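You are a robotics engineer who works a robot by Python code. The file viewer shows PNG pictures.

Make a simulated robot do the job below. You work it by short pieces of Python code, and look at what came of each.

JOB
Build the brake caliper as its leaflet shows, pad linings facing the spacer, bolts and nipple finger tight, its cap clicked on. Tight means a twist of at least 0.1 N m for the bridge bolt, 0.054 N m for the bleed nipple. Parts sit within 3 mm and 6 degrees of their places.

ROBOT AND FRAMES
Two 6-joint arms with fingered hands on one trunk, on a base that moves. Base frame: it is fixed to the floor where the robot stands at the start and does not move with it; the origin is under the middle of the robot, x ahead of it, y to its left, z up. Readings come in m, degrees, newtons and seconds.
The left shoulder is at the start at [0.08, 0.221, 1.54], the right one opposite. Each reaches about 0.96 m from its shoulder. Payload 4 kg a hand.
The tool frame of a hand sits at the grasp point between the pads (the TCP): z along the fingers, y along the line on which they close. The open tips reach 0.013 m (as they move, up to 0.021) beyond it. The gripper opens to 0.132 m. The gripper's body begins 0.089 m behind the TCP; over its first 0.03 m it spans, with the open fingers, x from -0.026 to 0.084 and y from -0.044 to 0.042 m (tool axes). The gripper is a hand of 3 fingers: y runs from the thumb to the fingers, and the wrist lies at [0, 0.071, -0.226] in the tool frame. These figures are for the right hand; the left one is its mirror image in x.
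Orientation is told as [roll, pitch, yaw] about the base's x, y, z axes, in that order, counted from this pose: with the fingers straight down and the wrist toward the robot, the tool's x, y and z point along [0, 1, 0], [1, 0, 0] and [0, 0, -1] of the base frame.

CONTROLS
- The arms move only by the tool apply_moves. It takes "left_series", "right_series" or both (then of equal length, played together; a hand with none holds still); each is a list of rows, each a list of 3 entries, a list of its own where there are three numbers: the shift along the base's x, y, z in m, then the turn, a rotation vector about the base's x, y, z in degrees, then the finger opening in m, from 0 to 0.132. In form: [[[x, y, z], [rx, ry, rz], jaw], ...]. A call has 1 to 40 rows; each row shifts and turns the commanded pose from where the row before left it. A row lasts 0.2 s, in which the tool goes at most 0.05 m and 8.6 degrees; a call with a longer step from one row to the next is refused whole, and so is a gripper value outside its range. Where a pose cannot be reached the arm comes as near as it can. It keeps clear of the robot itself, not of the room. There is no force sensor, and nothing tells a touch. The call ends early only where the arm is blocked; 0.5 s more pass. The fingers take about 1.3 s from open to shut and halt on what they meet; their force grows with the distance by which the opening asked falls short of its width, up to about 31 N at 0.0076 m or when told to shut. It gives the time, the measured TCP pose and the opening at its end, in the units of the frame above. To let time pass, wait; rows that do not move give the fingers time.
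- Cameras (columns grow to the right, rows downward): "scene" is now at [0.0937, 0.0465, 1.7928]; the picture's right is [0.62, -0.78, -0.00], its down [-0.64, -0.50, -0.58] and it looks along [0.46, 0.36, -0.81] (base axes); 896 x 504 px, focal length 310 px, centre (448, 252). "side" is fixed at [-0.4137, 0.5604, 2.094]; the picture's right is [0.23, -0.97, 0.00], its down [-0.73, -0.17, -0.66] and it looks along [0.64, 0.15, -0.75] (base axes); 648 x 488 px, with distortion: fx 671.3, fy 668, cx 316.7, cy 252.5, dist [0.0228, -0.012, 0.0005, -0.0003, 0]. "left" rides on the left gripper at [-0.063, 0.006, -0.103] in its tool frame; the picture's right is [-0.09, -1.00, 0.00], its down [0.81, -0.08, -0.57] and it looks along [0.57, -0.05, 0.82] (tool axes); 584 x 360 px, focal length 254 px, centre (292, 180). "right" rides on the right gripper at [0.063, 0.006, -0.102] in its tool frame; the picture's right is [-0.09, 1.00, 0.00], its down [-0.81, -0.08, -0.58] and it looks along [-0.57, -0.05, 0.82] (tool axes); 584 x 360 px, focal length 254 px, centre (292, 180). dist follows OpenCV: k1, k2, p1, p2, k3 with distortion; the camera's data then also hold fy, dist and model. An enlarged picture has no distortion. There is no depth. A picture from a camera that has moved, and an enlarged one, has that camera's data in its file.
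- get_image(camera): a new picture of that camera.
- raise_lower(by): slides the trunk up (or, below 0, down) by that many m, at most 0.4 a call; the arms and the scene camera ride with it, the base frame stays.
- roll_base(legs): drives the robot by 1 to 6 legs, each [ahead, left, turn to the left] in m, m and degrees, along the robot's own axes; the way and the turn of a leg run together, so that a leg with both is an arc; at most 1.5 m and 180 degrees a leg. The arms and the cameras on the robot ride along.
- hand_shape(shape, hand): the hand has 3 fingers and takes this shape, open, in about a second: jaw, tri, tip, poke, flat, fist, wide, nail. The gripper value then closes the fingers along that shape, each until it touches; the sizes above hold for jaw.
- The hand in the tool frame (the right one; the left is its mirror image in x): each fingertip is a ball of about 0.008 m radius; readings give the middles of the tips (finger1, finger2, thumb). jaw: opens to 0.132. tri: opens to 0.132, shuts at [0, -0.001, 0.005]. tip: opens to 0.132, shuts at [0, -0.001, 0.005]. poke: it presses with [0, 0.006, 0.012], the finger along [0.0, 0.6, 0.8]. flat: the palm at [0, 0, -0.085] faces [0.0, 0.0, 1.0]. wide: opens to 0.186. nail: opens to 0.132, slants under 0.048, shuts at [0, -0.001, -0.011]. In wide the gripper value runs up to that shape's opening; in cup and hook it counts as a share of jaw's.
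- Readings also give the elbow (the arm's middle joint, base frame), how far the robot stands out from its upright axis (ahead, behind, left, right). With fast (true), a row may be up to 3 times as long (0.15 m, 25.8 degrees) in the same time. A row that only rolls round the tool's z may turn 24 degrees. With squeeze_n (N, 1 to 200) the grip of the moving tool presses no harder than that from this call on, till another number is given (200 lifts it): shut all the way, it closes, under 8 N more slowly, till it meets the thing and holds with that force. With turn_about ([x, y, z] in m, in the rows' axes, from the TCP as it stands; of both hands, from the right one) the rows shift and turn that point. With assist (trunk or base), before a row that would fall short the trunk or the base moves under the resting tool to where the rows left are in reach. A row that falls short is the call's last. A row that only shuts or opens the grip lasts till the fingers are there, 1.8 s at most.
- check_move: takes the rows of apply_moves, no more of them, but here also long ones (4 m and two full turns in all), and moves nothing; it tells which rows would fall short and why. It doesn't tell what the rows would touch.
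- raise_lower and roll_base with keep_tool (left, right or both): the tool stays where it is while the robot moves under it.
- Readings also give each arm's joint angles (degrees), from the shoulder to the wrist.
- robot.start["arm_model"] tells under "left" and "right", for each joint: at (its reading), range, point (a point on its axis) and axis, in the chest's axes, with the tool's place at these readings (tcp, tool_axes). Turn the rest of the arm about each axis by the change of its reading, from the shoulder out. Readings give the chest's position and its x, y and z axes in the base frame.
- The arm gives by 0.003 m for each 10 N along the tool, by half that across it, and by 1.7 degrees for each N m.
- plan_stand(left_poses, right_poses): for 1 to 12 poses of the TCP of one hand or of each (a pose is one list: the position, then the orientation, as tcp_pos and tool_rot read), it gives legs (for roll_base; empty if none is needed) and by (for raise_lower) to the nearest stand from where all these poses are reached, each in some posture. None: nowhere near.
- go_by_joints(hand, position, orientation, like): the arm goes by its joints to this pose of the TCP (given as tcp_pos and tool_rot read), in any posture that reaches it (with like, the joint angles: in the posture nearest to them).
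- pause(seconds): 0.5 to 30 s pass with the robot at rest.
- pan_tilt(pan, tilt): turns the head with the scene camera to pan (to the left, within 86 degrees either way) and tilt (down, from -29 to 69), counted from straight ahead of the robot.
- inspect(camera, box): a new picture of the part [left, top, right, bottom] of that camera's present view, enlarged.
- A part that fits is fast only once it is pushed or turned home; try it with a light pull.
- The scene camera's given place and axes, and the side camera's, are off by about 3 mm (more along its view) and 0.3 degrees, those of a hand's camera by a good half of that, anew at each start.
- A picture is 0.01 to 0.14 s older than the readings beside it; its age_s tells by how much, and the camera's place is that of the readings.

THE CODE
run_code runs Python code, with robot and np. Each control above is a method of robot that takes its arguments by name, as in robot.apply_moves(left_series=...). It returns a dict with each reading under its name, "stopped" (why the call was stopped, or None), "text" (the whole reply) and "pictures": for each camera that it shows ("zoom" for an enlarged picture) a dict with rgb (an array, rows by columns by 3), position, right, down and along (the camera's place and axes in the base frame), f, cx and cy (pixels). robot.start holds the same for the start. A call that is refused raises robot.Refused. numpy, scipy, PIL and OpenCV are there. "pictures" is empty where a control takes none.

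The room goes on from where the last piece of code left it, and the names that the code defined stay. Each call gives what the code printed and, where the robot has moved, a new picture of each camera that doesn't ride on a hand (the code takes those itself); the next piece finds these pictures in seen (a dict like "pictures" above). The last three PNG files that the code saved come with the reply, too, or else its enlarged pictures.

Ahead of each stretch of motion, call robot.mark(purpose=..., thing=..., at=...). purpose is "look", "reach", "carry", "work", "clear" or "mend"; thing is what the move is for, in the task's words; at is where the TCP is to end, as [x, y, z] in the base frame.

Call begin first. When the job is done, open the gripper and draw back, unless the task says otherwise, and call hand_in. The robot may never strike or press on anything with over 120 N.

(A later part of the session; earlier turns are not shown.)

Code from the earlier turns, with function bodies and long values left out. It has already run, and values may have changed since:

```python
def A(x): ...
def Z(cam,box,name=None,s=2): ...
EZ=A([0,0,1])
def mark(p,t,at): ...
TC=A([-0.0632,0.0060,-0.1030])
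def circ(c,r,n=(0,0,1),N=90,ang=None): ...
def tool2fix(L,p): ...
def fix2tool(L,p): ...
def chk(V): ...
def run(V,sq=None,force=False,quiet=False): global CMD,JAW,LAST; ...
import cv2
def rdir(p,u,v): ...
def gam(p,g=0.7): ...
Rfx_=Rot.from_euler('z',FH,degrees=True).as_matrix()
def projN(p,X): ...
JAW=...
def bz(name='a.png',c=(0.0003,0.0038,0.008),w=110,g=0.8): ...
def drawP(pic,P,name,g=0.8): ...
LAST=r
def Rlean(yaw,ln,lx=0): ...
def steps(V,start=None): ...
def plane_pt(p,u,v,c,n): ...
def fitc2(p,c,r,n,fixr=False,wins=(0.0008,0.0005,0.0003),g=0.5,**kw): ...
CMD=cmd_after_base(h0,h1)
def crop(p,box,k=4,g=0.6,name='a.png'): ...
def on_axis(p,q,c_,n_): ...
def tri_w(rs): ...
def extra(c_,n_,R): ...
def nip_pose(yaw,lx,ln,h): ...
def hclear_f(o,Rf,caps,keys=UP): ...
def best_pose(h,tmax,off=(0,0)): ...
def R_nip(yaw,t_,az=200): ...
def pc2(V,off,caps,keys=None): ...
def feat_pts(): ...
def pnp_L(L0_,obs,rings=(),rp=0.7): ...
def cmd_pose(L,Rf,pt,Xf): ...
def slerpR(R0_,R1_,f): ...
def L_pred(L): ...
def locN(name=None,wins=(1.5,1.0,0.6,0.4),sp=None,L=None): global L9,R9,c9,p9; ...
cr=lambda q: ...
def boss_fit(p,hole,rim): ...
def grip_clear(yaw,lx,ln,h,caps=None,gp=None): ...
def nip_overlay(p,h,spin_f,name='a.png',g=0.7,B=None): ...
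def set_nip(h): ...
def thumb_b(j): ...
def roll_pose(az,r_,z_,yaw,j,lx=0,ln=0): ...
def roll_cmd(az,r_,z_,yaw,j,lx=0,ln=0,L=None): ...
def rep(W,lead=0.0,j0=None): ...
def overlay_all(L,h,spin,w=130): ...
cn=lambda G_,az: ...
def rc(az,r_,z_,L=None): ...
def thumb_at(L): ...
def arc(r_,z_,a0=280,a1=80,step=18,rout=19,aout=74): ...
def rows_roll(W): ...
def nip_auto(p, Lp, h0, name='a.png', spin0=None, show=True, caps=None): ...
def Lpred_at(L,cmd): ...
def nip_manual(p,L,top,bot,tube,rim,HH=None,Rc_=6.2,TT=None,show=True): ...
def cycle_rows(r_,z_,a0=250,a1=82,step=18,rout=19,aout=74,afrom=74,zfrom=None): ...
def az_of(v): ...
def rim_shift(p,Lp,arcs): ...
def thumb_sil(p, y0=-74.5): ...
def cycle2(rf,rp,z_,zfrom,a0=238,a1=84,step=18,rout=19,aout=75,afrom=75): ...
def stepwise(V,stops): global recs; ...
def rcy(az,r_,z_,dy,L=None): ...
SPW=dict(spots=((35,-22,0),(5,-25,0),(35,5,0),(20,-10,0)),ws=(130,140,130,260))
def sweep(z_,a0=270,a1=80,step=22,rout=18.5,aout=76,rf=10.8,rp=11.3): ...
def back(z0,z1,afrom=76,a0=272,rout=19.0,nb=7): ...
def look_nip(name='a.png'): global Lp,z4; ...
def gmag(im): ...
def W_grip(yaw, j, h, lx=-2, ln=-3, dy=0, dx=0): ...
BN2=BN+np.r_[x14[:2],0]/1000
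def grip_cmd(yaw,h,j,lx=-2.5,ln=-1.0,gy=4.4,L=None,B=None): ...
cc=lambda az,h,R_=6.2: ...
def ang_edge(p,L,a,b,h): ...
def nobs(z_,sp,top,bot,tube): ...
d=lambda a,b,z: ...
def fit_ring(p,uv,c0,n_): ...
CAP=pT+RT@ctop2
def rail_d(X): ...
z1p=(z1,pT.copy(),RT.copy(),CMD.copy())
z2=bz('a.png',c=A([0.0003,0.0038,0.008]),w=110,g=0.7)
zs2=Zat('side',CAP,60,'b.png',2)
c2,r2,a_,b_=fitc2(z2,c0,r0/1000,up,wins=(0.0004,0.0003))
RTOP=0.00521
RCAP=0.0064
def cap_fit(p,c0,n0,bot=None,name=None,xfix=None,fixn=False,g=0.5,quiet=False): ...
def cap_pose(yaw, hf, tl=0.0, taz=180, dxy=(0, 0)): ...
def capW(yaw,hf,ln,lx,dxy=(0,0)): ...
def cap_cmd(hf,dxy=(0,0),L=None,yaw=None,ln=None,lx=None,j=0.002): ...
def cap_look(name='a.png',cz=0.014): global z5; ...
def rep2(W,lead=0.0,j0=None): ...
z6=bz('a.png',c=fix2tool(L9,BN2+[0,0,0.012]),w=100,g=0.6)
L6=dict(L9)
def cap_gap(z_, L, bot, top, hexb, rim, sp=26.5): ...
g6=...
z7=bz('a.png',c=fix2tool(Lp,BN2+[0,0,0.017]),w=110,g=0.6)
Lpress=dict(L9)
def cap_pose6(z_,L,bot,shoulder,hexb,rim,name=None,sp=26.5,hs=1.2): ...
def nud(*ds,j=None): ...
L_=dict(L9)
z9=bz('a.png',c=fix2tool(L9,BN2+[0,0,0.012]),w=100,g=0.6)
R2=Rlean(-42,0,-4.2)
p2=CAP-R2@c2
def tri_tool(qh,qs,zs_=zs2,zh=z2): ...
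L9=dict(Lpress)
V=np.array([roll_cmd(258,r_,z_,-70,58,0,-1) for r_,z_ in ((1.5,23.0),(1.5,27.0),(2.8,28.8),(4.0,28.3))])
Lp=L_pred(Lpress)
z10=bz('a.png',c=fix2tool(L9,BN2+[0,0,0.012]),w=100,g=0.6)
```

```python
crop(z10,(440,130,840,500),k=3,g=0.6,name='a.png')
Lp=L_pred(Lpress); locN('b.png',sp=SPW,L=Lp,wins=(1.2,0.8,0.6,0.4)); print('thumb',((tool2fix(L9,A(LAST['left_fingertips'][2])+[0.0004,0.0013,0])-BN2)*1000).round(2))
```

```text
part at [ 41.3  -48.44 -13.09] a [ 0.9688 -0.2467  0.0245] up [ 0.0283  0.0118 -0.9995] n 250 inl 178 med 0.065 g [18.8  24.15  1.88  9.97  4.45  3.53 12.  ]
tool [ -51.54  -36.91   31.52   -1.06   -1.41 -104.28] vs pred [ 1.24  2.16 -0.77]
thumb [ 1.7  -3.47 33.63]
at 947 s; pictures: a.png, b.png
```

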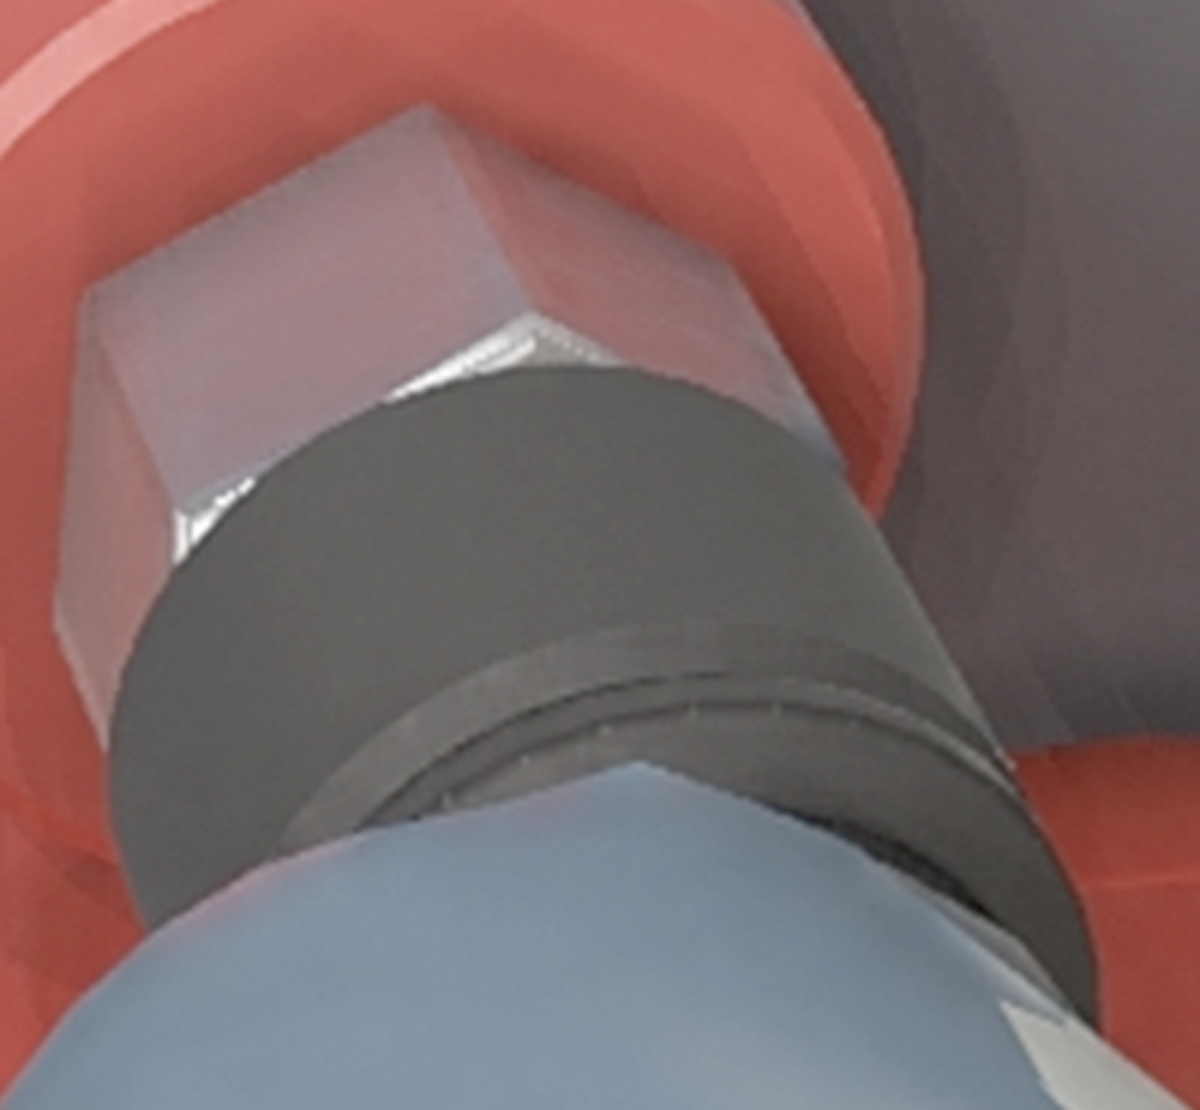

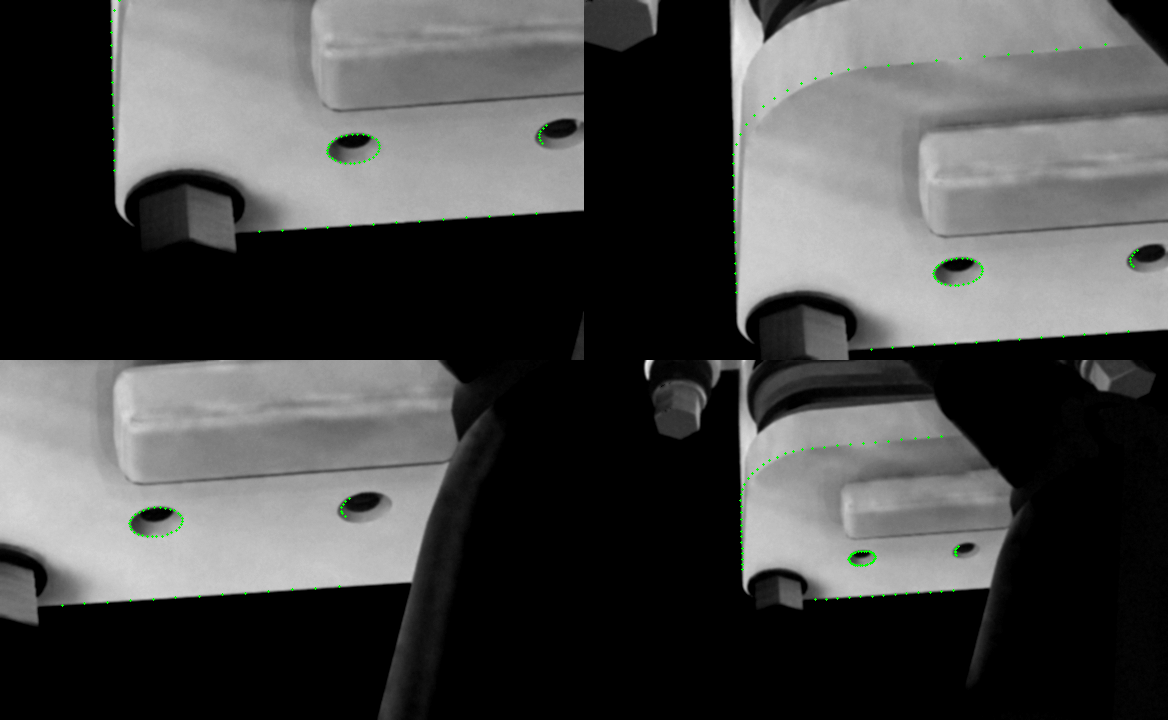

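```python
T=lambda pts,o=(440,130),k=3: [(o[0]+x/k,o[1]+y/k) for x,y in pts]
b10=T([(108,770),(122,670),(172,570),(260,475),(390,401),(550,366),(650,372),(760,412),(830,465)]); s10=T([(448,795),(525,755),(605,727),(695,710),(777,709),(855,722),(1097,990),(1085,915)])
hx10={150:T([(427,103)])[0],90:T([(733,265)])[0],210:T([(82,290)])[0],270:T([(55,618)])[0]}; rim10=[(393,275),(408,225),(455,162),(520,122),(590,111),(650,124),(700,160),(733,215)]
x10=cap_pose6(z10,Lp,b10,s10,hx10,rim10)
L9=dict(Lp); L9['p']=Lp['p']-A([x10[0],x10[1],0])/1000
print('thumb',((tool2fix(L9,A(LAST['left_fingertips'][2])+[0.0004,0.0013,0])-BN2)*1000).round(2),((tool2fix(L9,thumb_b(58)/1000)-BN2)*1000).round(2))
ne_=L9['R'].T@EZ
drawP(z10,np.vstack([circ(fix2tool(L9,BN2+[0,0,h/1000]),r_,ne_) for h,r_ in ((0,0.0089),(10.2,RCAP),(22,RCAP),(23.2,RTOP))]+[circ(thumb_b(58)/1000,0.008,thumb_b(58)/1000-TC)]),'a.png',0.6)
ne_=L6['R'].T@EZ; Lx=dict(L6); Lx['p']=L6['p']-A([g6[0],g6[1],0])/1000
drawP(z6,np.vstack([circ(fix2tool(Lx,BN2+[0,0,h/1000]),r_,ne_) for h,r_ in ((0,0.0089),(10.2,RCAP),(22,RCAP),(23.2,RTOP))]),'b.png',0.6)
```

```text
off [-0.41  0.26] foot [-0.39 -0.31 11.6 ] tilt [-0.3 -0.6] rms 0.10
thumb [-0.22 -5.55 34.81] [-0.42 -4.17 34.5 ]
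at 947 s; pictures: a.png, b.png
```

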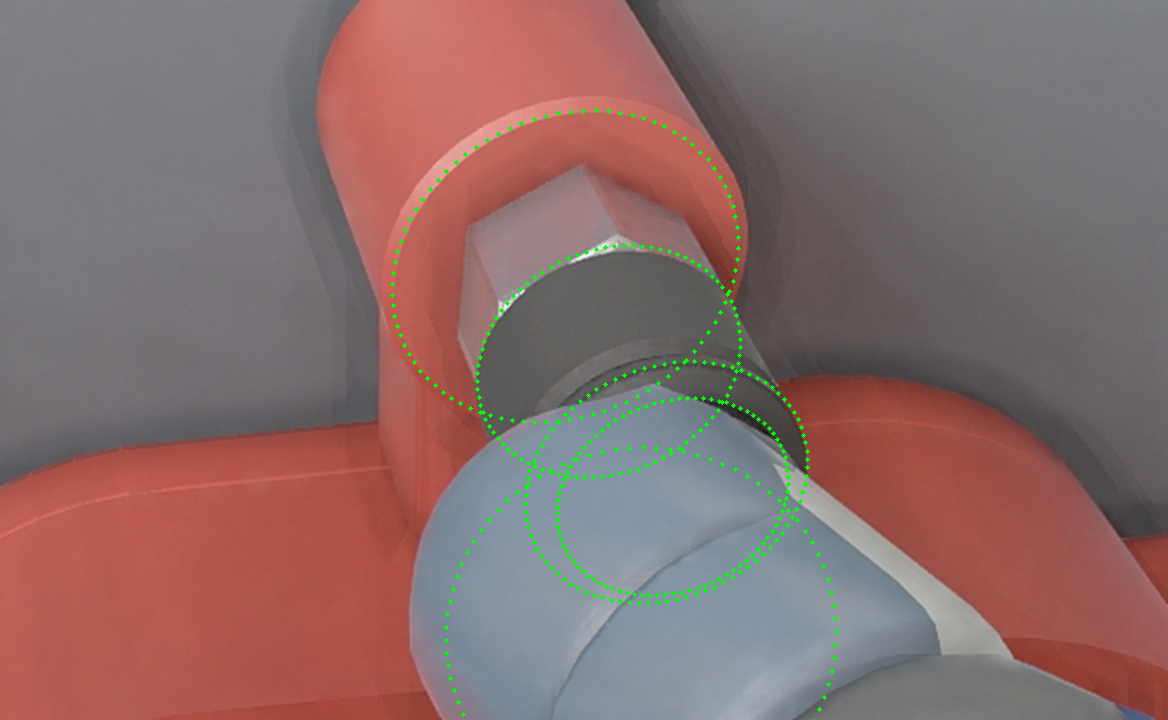

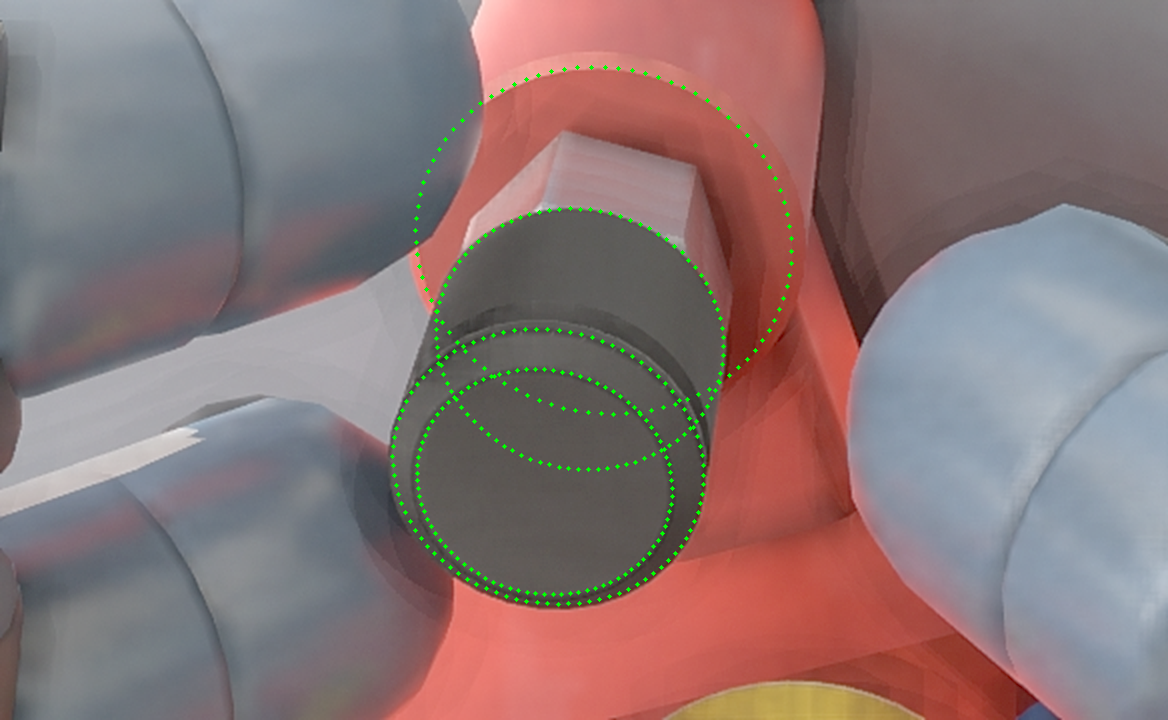

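```python
L10=dict(L9); cmd10=CMD.copy()
V=nud((0,0.5,-1.6),(-0.2,0.5,-3.4),(-0.4,0.4,-5.0)); mark('work','nipple cap',V[-1]); r=run(V,sq=200,force=True); print(LAST['left_fingertips'])
z11=bz('a.png',c=fix2tool(L10,BN2+[0,0,0.012]),w=100,g=0.6)
```

```text
t 947.6 stop None | tcp [0.5267 0.8694 0.9604] tilt [ 0.89 -0.94] yaw -69.21 | meas-cmd mm [ 3.1 -0.  -0.6] [ 0.54 -0.21  0.31] | open 0.0571 trunk 1.5794
[[-0.0123, 0.0364, 0.0048], [0.0115, 0.0374, 0.0054], [-0.0002, -0.0373, 0.0038]]
at 948 s; pictures: scene, side, a.png
```

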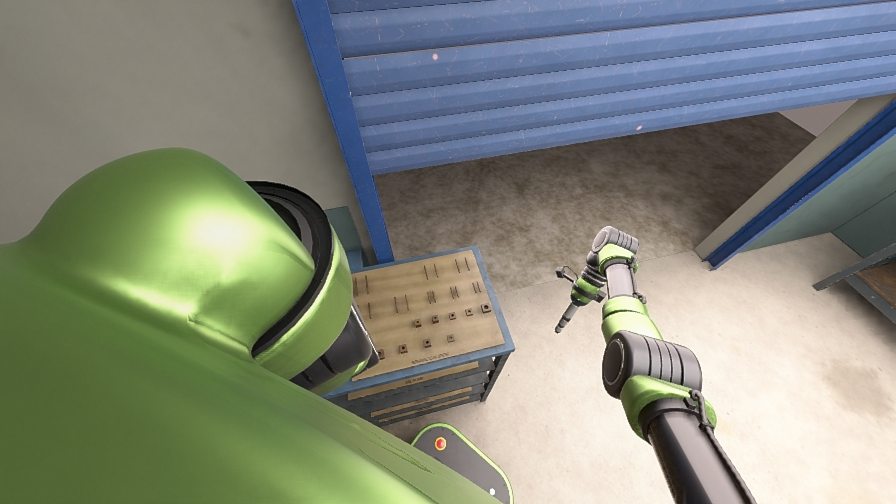

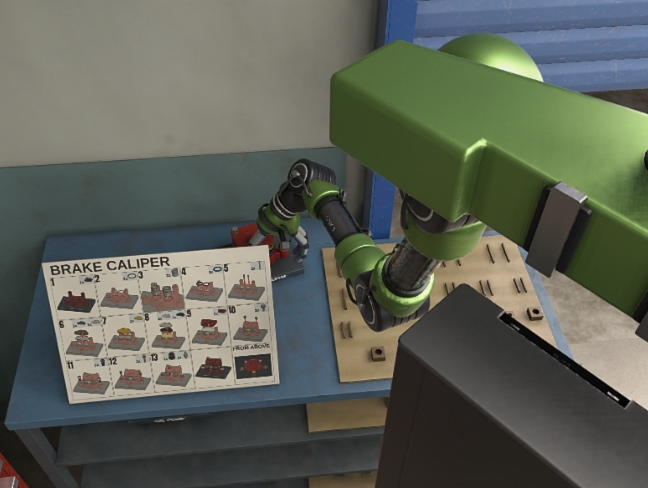

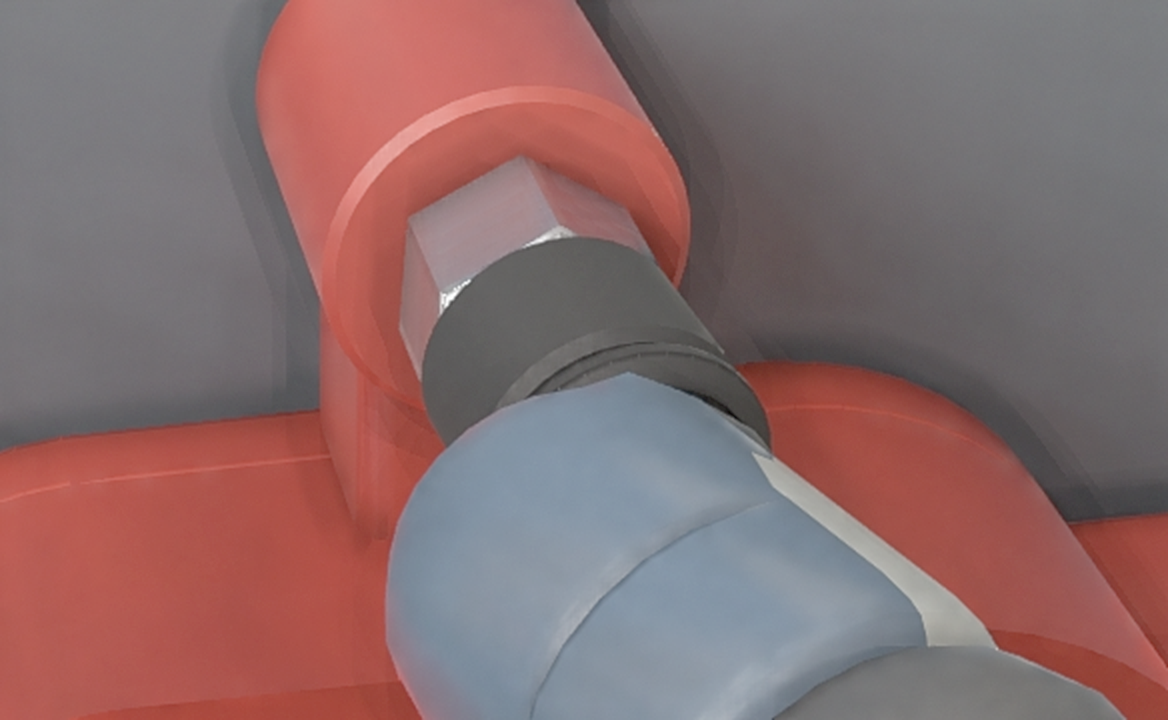

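```python
crop(z11,(382,120,782,490),k=3,g=0.6,name='a.png')
```

```text
at 948 s; pictures: a.png
```

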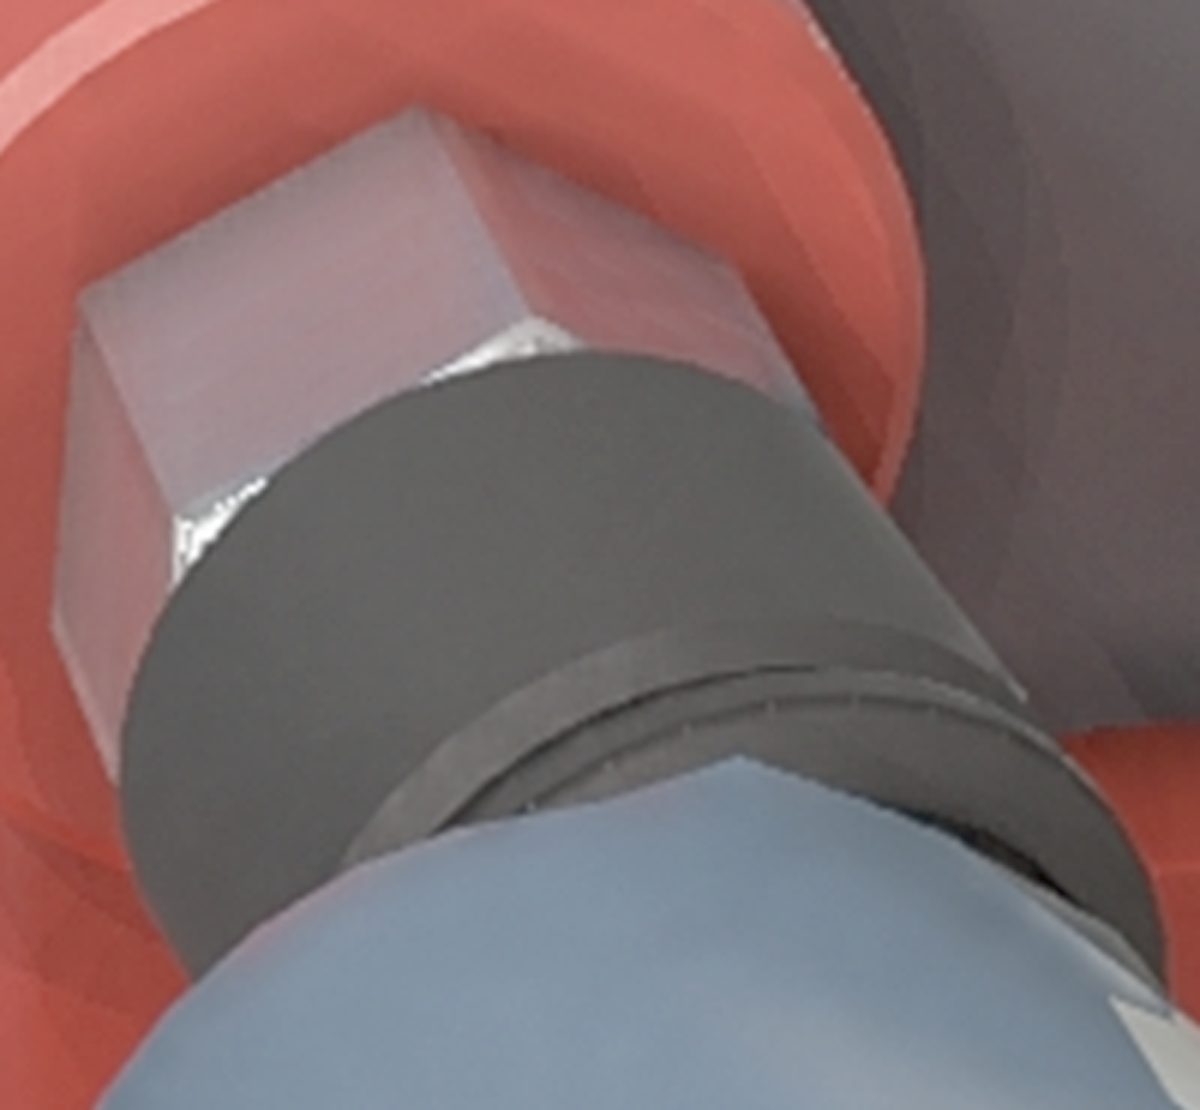

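```python
V=nud((-0.2,-1.2,-0.3),(-0.4,-1.9,-1.9),(-0.6,-2.5,-3.5)); mark('work','nipple cap',V[-1]); r=run(V,sq=200,force=True); print(LAST['left_fingertips'])
def press_look(name='a.png'):
    global z11
    z11=bz('b.png',c=fix2tool(L10,BN2+[0,0,0.012]),w=100,g=0.6)
    gm=lambda z_: gmag(gam(z_,0.6)['rgb']); ref=gm(z10)[80:200,420:740]; m=cv2.matchTemplate(gm(z11)[0:330,250:900],ref,cv2.TM_CCOEFF_NORMED); j,i=np.unravel_index(m.argmax(),m.shape); dx,dy=i+250-420,j-80
    print('shift',dx,dy,round(float(m.max()),2)); crop(z11,(440+dx,130+dy,840+dx,500+dy),k=3,g=0.6,name=name)
press_look()
```

```text
t 948.4 stop None | tcp [0.5272 0.8687 0.9595] tilt [ 1.17 -0.84] yaw -69.21 | meas-cmd mm [2.8 1.7 2. ] [ 0.82 -0.1   0.31] | open 0.0582 trunk 1.5794
[[-0.0123, 0.0364, 0.0048], [0.0115, 0.0374, 0.0054], [0.0001, -0.0381, 0.004]]
shift -22 -9 0.95
at 948 s; pictures: scene, side, b.png, a.png
```

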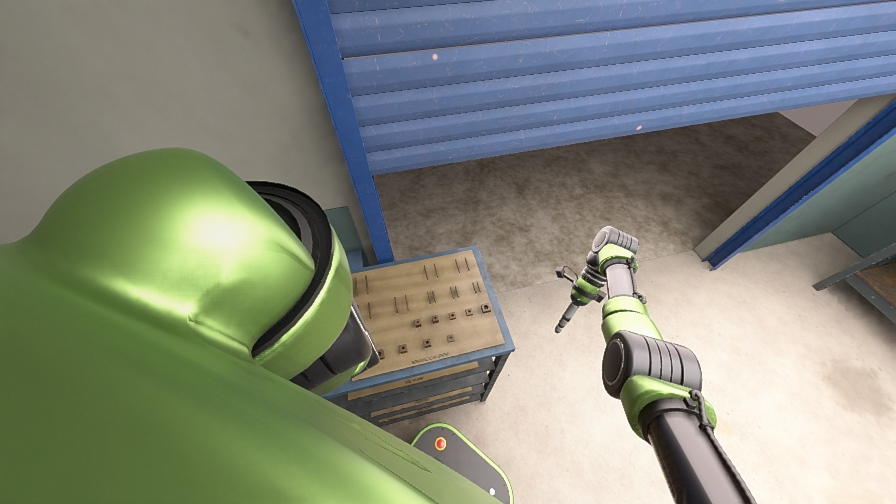

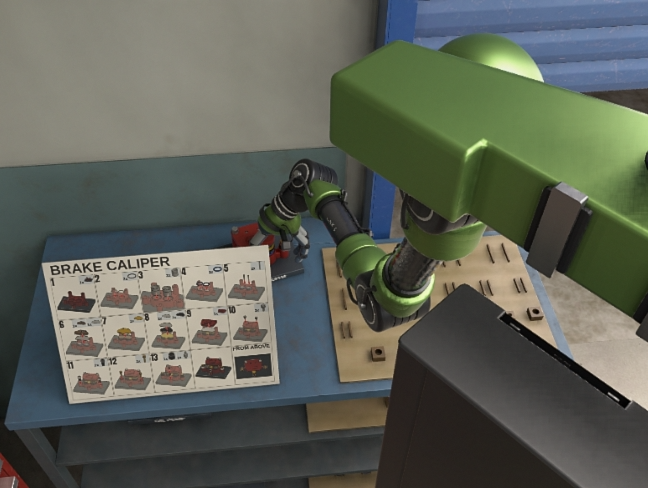

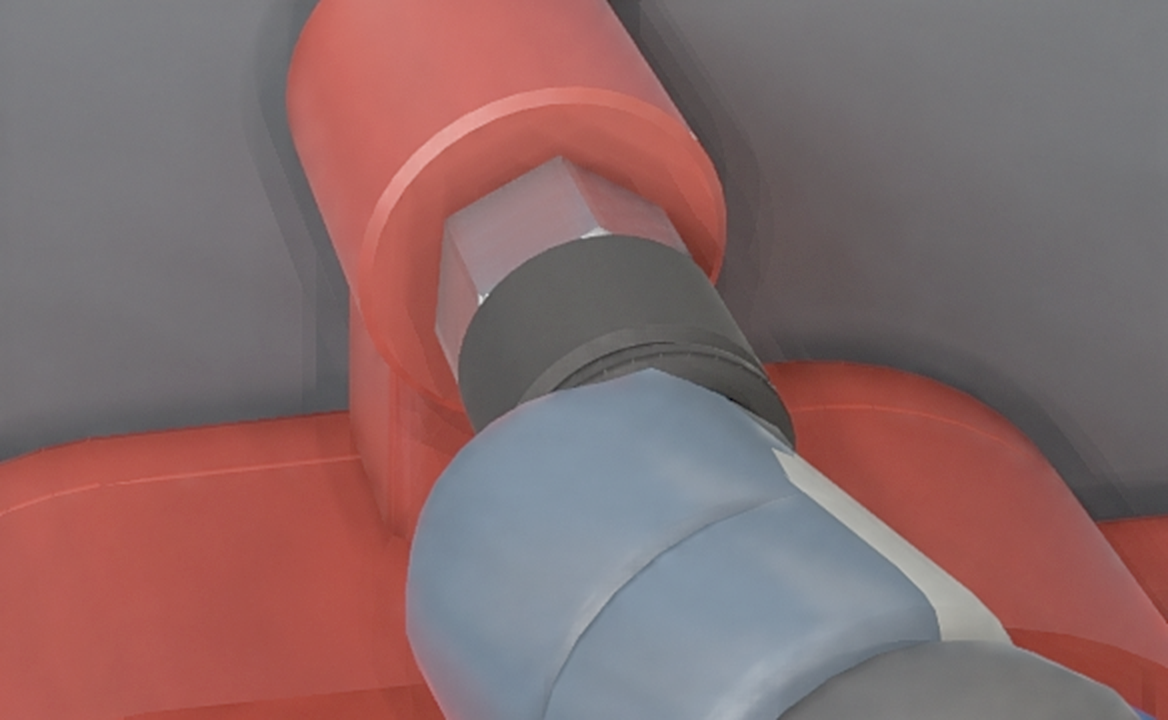

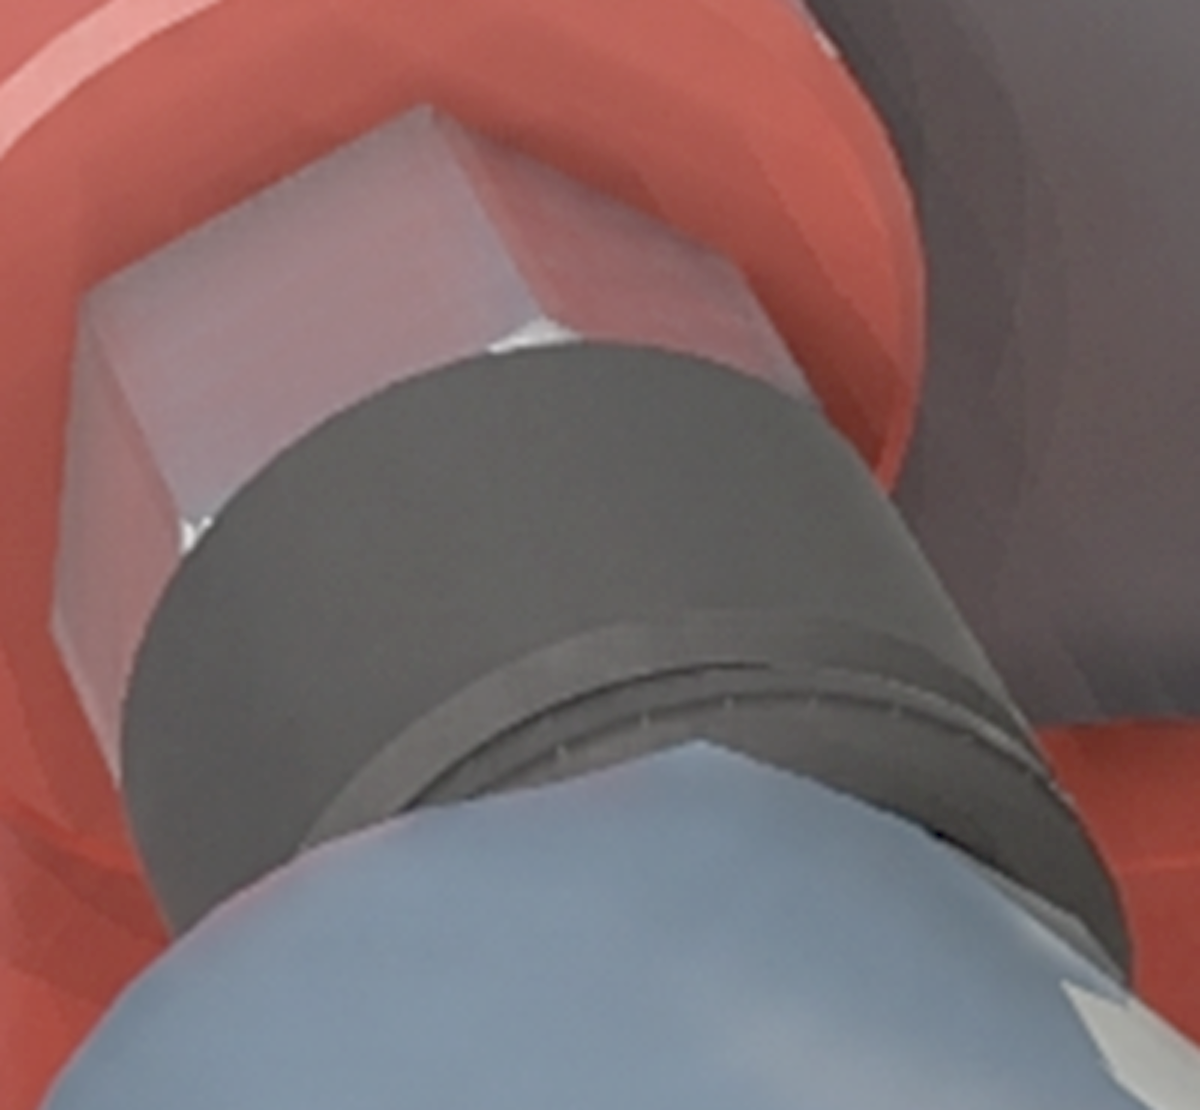

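```python
z11a=z11
V=nud((-0.2,-0.8,-1.7),(-0.4,-1.5,-3.4)); mark('work','nipple cap',V[-1]); r=run(V,sq=200,force=True); print(LAST['left_fingertips'])
press_look()
```

```text
t 949.1 stop None | tcp [0.5267 0.8655 0.9594] tilt [ 1.9  -0.77] yaw -69.12 | meas-cmd mm [ 1.8 -0.   5.3] [ 1.55 -0.03  0.4 ] | open 0.0594 trunk 1.5793
[[-0.0123, 0.0364, 0.0048], [0.0115, 0.0374, 0.0054], [-0.0004, -0.0398, 0.0034]]
shift 10 -6 0.91
at 949 s; pictures: scene, side, b.png, a.png
```

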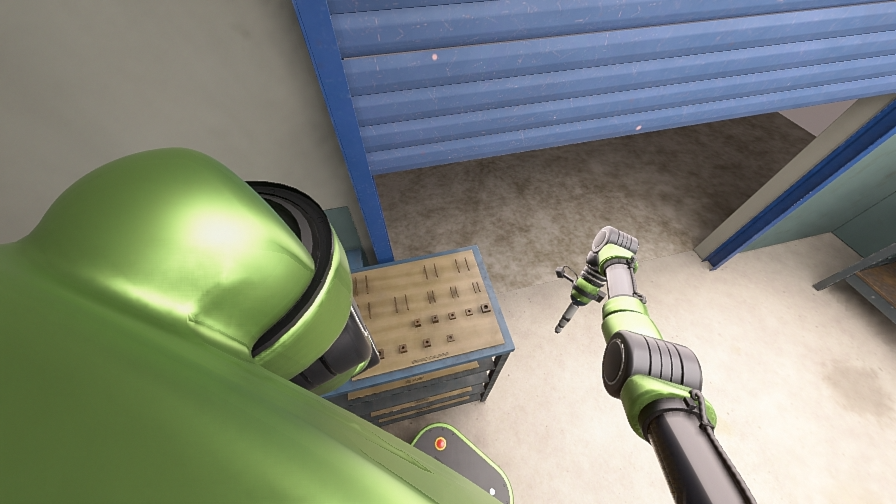

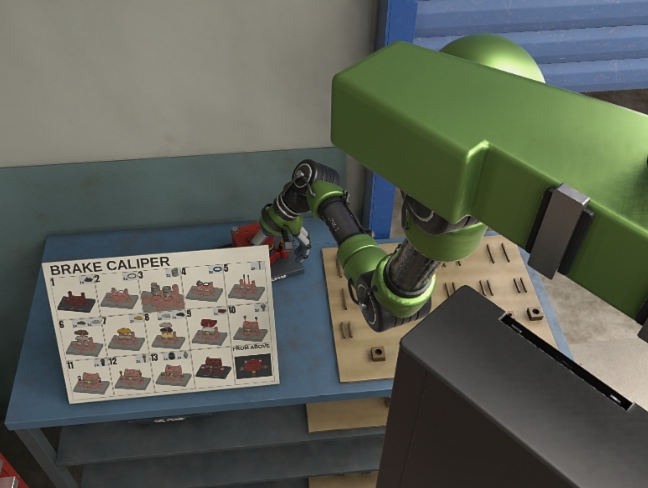

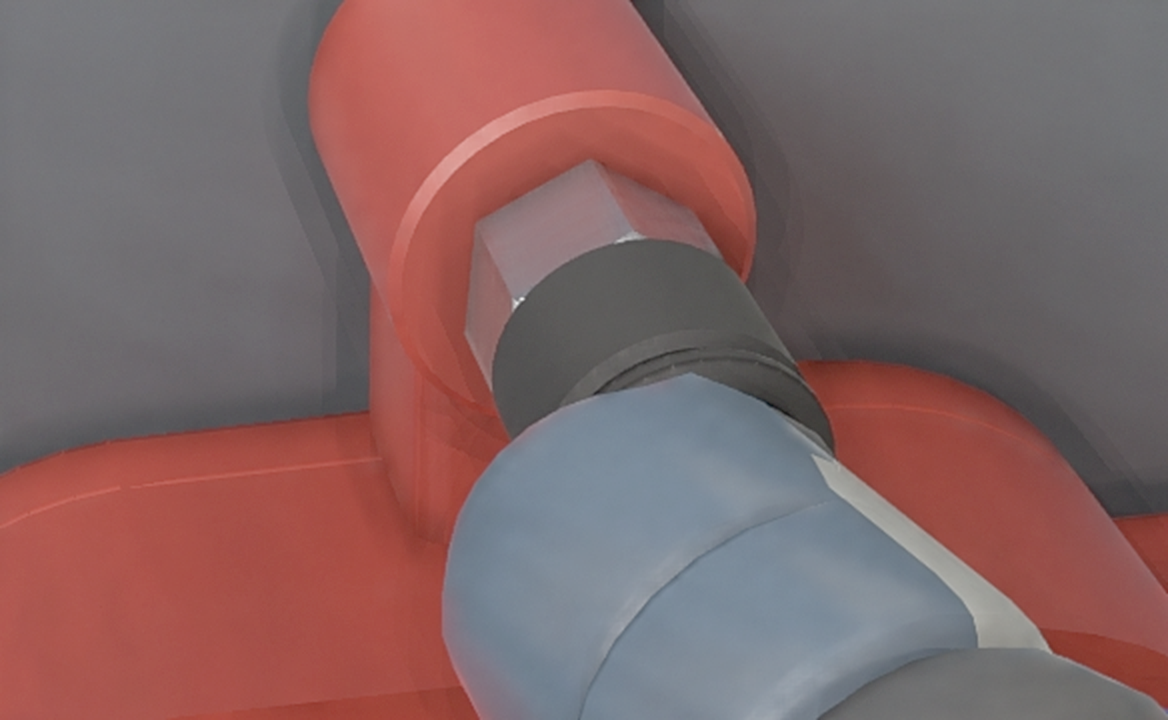

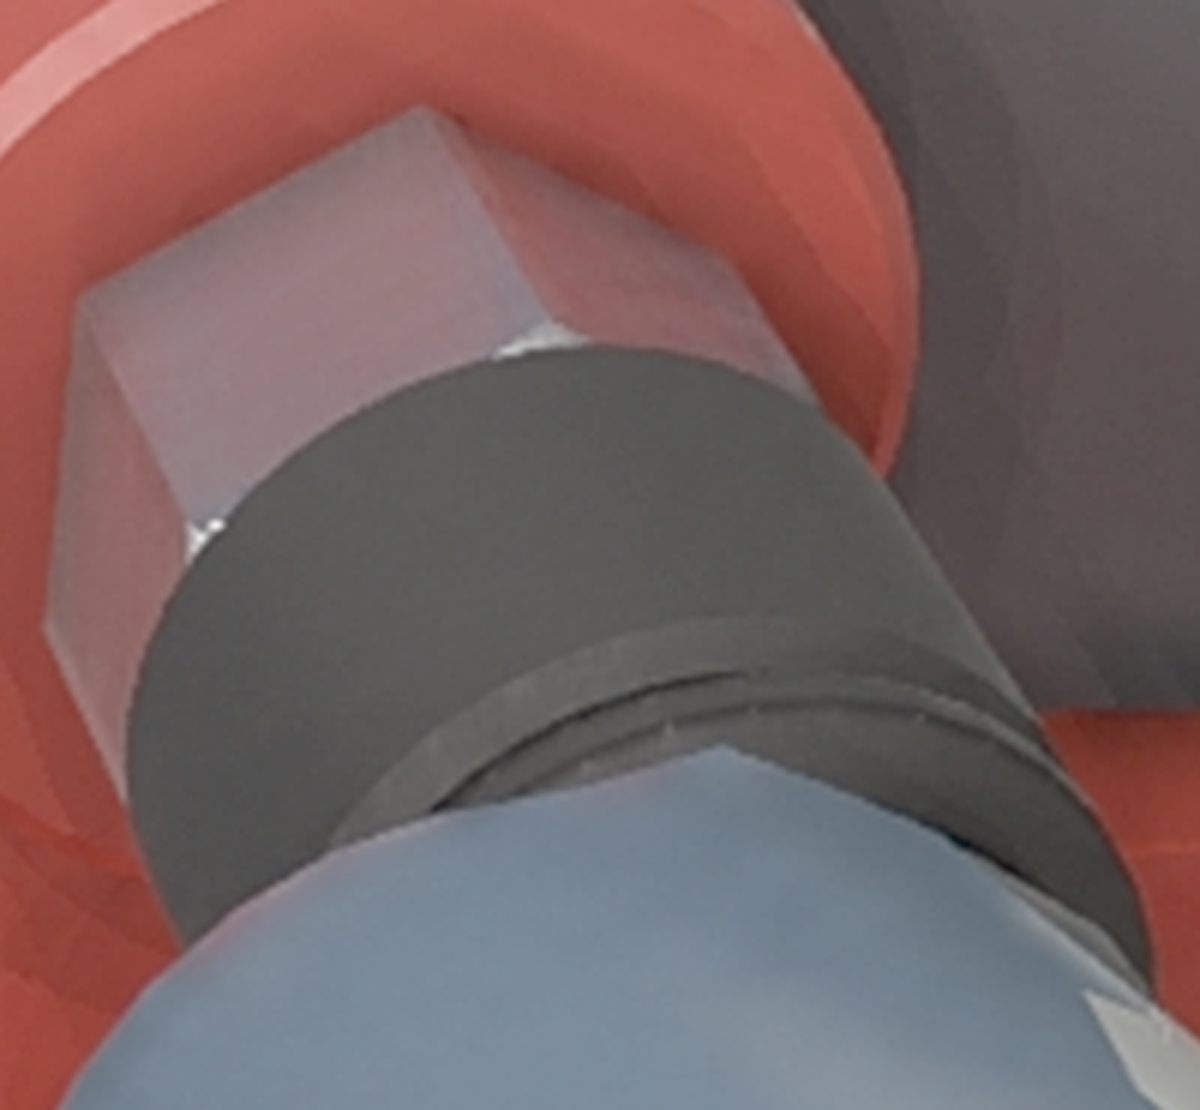

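```python
L9=dict(L10)
Vu=np.array([np.r_[CMD[:3]+(cmd10[:3]-CMD[:3])*f,CMD[3:],0.058] for f in (0.3,0.7)]+[np.r_[cmd10[:3]+[0,0,0.001],CMD[3:],0.058]])
W=[(78,3,31.3,-71,54,0,-1),(78,11,31.3,-74,46,-0.5,-1),(78,19,29.5,-77,36,-1,-1),(76,22.5,24.5,-80,27,-2,-1)]
print(rep2(W,0,j0=58),'|',rep2(W,0.6,j0=58),'|',rep2(W,-1,j0=58))
V=np.vstack([Vu,[roll_cmd(*w) for w in W]]); print(chk(V),steps(V))
mark('reach','nipple cap',V[-1]); r=run(V,sq=200,force=True); print(LAST['left_fingertips'])
Lp=L_pred(L10); locN('b.png',L=Lp,wins=(1.5,1.0,0.6,0.4)); z12=bz('a.png',c=fix2tool(L9,BN2+[0,0,0.012]),w=100,g=0.6); L12=dict(L9)
```

```text
5.5t-tab/4.7t 6.5t-tab/5.4t 8.9t-tab/8.2t 7.4tm-bri/8.3t | 5.7t-tab/4.7t 6.0t-tab/4.8t 7.8t-tab/6.5t 7.4tm-bri/8.3t | 5.4t-tab/4.7t 7.6t-tab/7.1t 8.7td-bri/12.0t 7.2tm-bri/12.3t
ok (np.float64(0.0133), np.float64(3.18))
t 951.1 stop None | tcp [0.5099 0.9078 0.9592] tilt [-1.77 -1.36] yaw -79.08 | meas-cmd mm [ 3.7 -0.4 -3.7] [-0.02 -0.23  0.46] | open 0.0277 trunk 1.579
[[-0.0121, 0.0201, 0.0042], [0.0118, 0.0209, 0.0049], [-0.0006, -0.0219, 0.0029]]
part at [ 44.22 -14.38 -15.3 ] a [ 0.9263 -0.3767  0.0017] up [ 0.0155  0.0336 -0.9993] n 341 inl 266 med 0.05 g [18.8  24.15  1.88  9.97  4.45  3.53 12.  ]
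tool [ -46.26    2.87   29.71   -2.12   -0.1  -112.13] vs pred [ 0.34 -0.27  0.48]
at 951 s; pictures: scene, side, b.png, a.png
```

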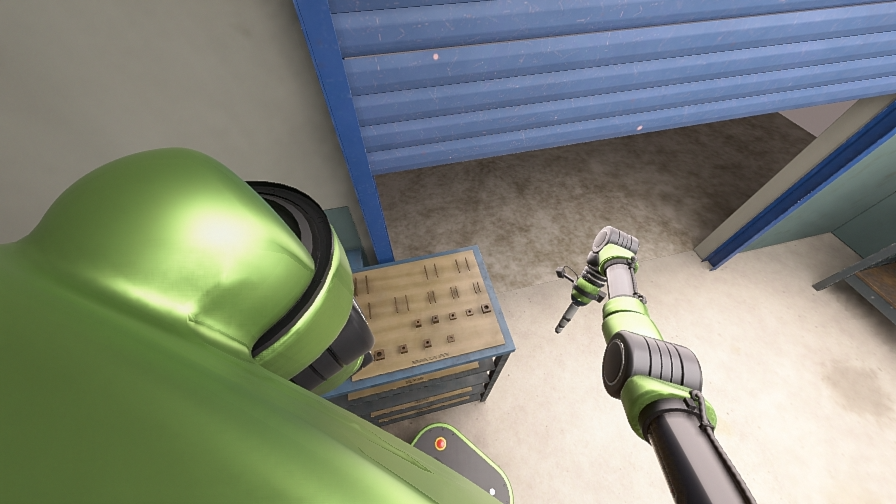

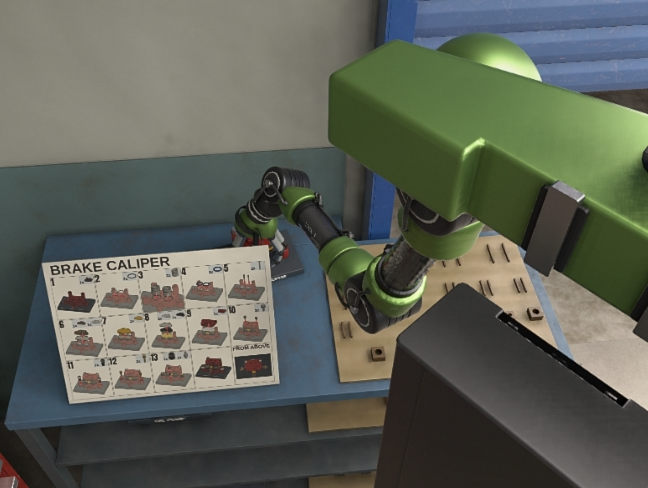

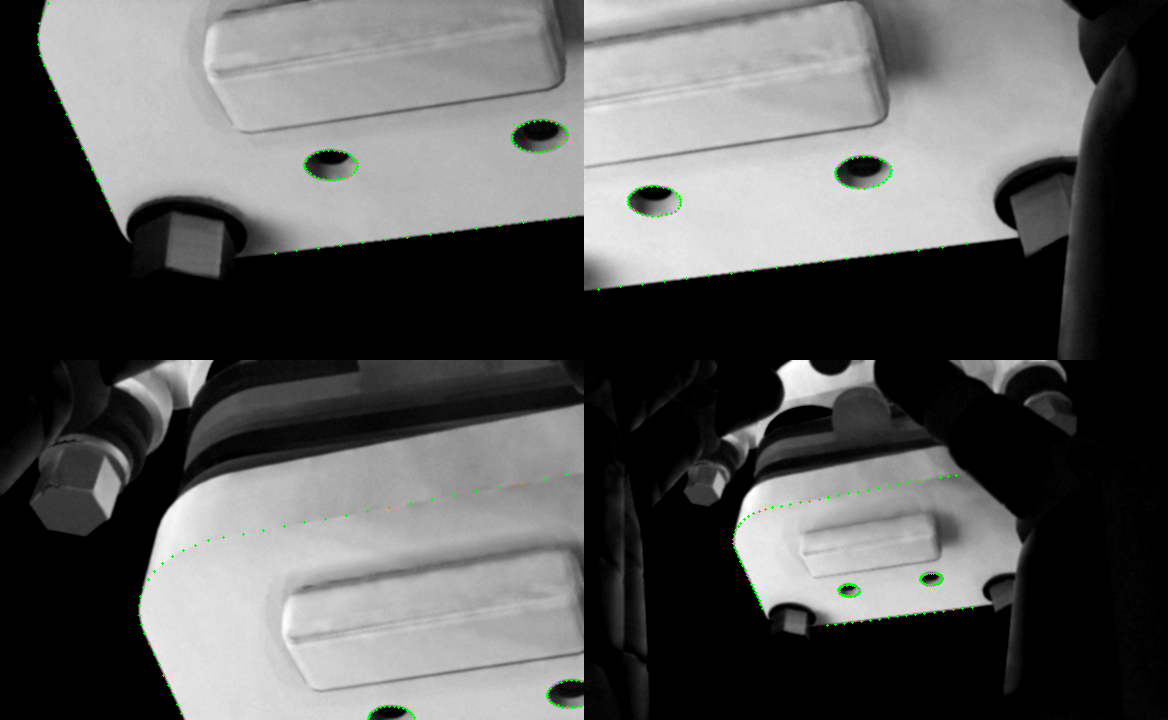

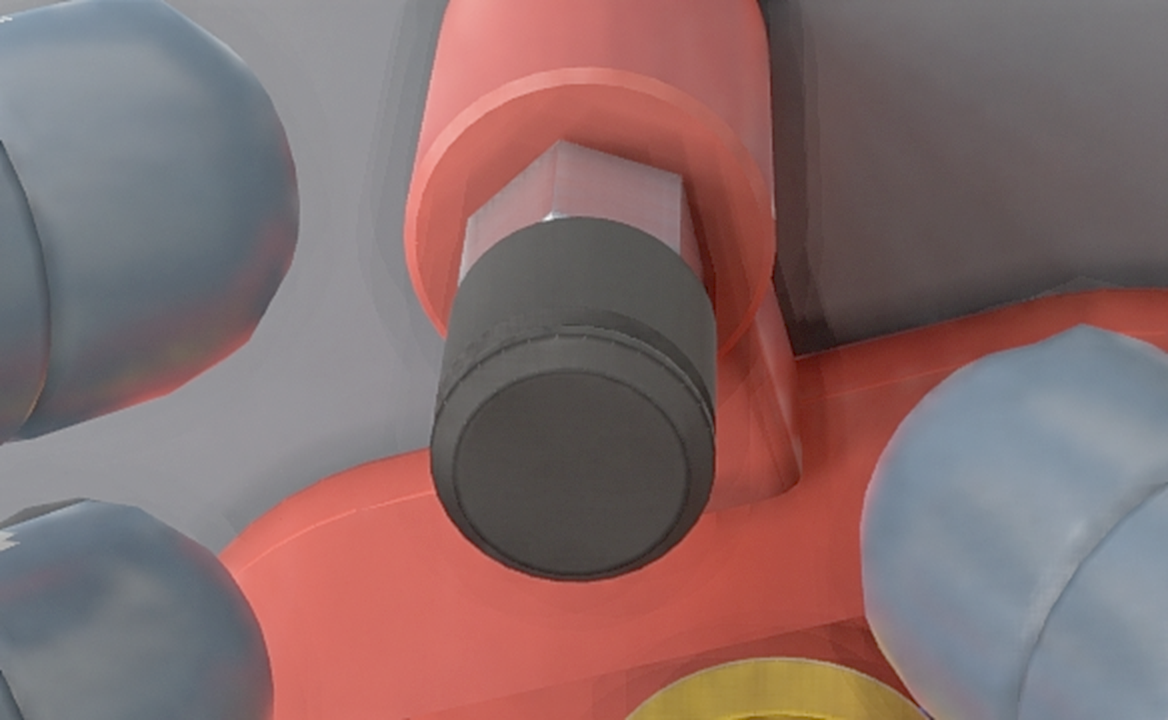

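```python
g12=cap_gap(z12,L12,[(456,297),(472,265),(500,238),(540,220),(580,216),(630,225),(675,253),(702,287),(714,325)],[(452,465),(475,410),(520,377),(570,367),(620,379),(665,415),(689,475),(660,540),(575,572),(500,553),(463,512)],{150:(560,141),90:(682,175),210:(469,221)},[(416,235),(435,170),(480,117),(540,88),(590,82),(650,95),(710,135),(748,190),(762,260)])
def gripW(yaw,h,j,dy=0,lx=-3,ln=0): return W_grip(yaw,j,h,lx=lx,ln=ln,dy=dy)
W=[gripW(-81.5,24.5,21,-1.2,ln=-0.7),gripW(-82,19.5,16,-0.5),gripW(-82,17.3,11,-0.3),gripW(-82,17.0,6,-0.3),gripW(-82,17.0,3,-0.3)]
print(np.round(W,1)); print(rep2(W,0,j0=27),'|',rep2(W,0.6,j0=27))
```

```text
off [-0.01 -0.18] foot h 9.67 top h 22.66 spin 26.7 rms 0.10
[[ 64.9  21.6  17.7 -81.5  21.   -3.   -0.7]
 [ 64.3  19.8  12.8 -82.   16.   -3.    0. ]
 [ 64.2  17.5  10.7 -82.   11.   -3.    0. ]
 [ 64.   15.   10.5 -82.    6.   -3.    0. ]
 [ 63.8  13.5  10.6 -82.    3.   -3.    0. ]]
2.4tm-bri/4.9f1 1.8tm-bri/2.3f1 1.8tm-bri/0.5f1 1.7f2-tab/-1.0f1 0.7f2-tab/-2.4t | 2.4tm-bri/3.7f2 1.8tm-bri/1.3f2 1.8tm-bri/-0.5f2 1.1f2-tab/-1.8t 0.7f2-tab/-2.4t
at 951 s; pictures: none, as the robot has not moved
```

```python
V=np.array([roll_cmd(*w) for w in W]); V[-1,6]=0.002; print(chk(V))
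mark('reach','nipple cap',V[-1]); r=run(V,sq=3,force=True); print(LAST['left_fingertips'])
locN(L=L_pred(L12),wins=(1.5,1.0,0.6,0.4)); L13=dict(L9); c13=fix2tool(L9,BN2+[0,0,0.012]); z13=bz('a.png',c=c13,w=100,g=0.6)
V=nud((0,0,1.2),(0,0,2.6)); mark('work','nipple cap',V[-1]); r=run(V,sq=3,force=True); print(LAST['left_fingertips'])
locN(L=L_pred(L13),wins=(1.5,1.0,0.6,0.4)); L14=dict(L9); z14=bz('b.png',c=fix2tool(L9,BN2+[0,0,0.012]),w=100,g=0.6)
for z_,L in ((z13,L13),(z14,L14)):
    ne_=L['R'].T@EZ; c1,r1,a_,b_=fitc2(z_,fix2tool(L,BN2+[0,0,0.0227]),RTOP,ne_,fixr=False,wins=(0.0008,0.0005,0.0003)); print(round(r1*1000,2),a_,b_,on_axis(z_,projN(z_,c1[None])[0],fix2tool(L,BN2),ne_))
```

```text
ok
t 953.5 stop None | tcp [0.5123 0.9114 0.9438] tilt [-2.84 -0.62] yaw -81.69 | meas-cmd mm [ 3.2 -0.8 -4.5] [ 0.14 -0.28  0.22] | open 0.0089 trunk 1.579
[[-0.0123, 0.0107, 0.004], [0.0125, 0.0095, 0.0054], [0.0002, -0.0113, 0.0032]]
part at [ 39.58 -12.3  -30.99] a [ 0.9088 -0.4169 -0.0186] up [ 0.0018  0.0485 -0.9988] n 280 inl 213 med 0.049 g [18.8  24.15  1.88  9.97  4.45  3.53 12.  ]
tool [ -41.57    4.06   14.77   -2.57    1.06 -114.67] vs pred [ 0.09 -0.63 -0.29]
t 954.5 stop None | tcp [0.5124 0.9103 0.9467] tilt [-2.84 -0.62] yaw -81.69 | meas-cmd mm [ 3.3 -1.9 -4.2] [ 0.14 -0.28  0.22] | open 0.0051 trunk 1.579
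[[-0.0115, 0.0087, 0.0056], [0.0118, 0.0087, 0.0051], [-0.0006, -0.0105, 0.0033]]
part at [ 40.13 -12.08 -28.69] a [ 0.9087 -0.4171 -0.0178] up [ 0.0026  0.0483 -0.9988] n 291 inl 222 med 0.046 g [18.8  24.15  1.88  9.97  4.45  3.53 12.  ]
tool [ -41.91    4.6    17.02   -2.58    1.02 -114.68] vs pred [-0.34  0.54 -0.35]
5.25 75 87 (np.float64(0.02276702965338463), np.float64(0.0003079387599584679))
5.51 44 79 (np.float64(0.023106971138945498), np.float64(1.1331472684723123e-05))
at 955 s; pictures: scene, side, a.png, b.png
```

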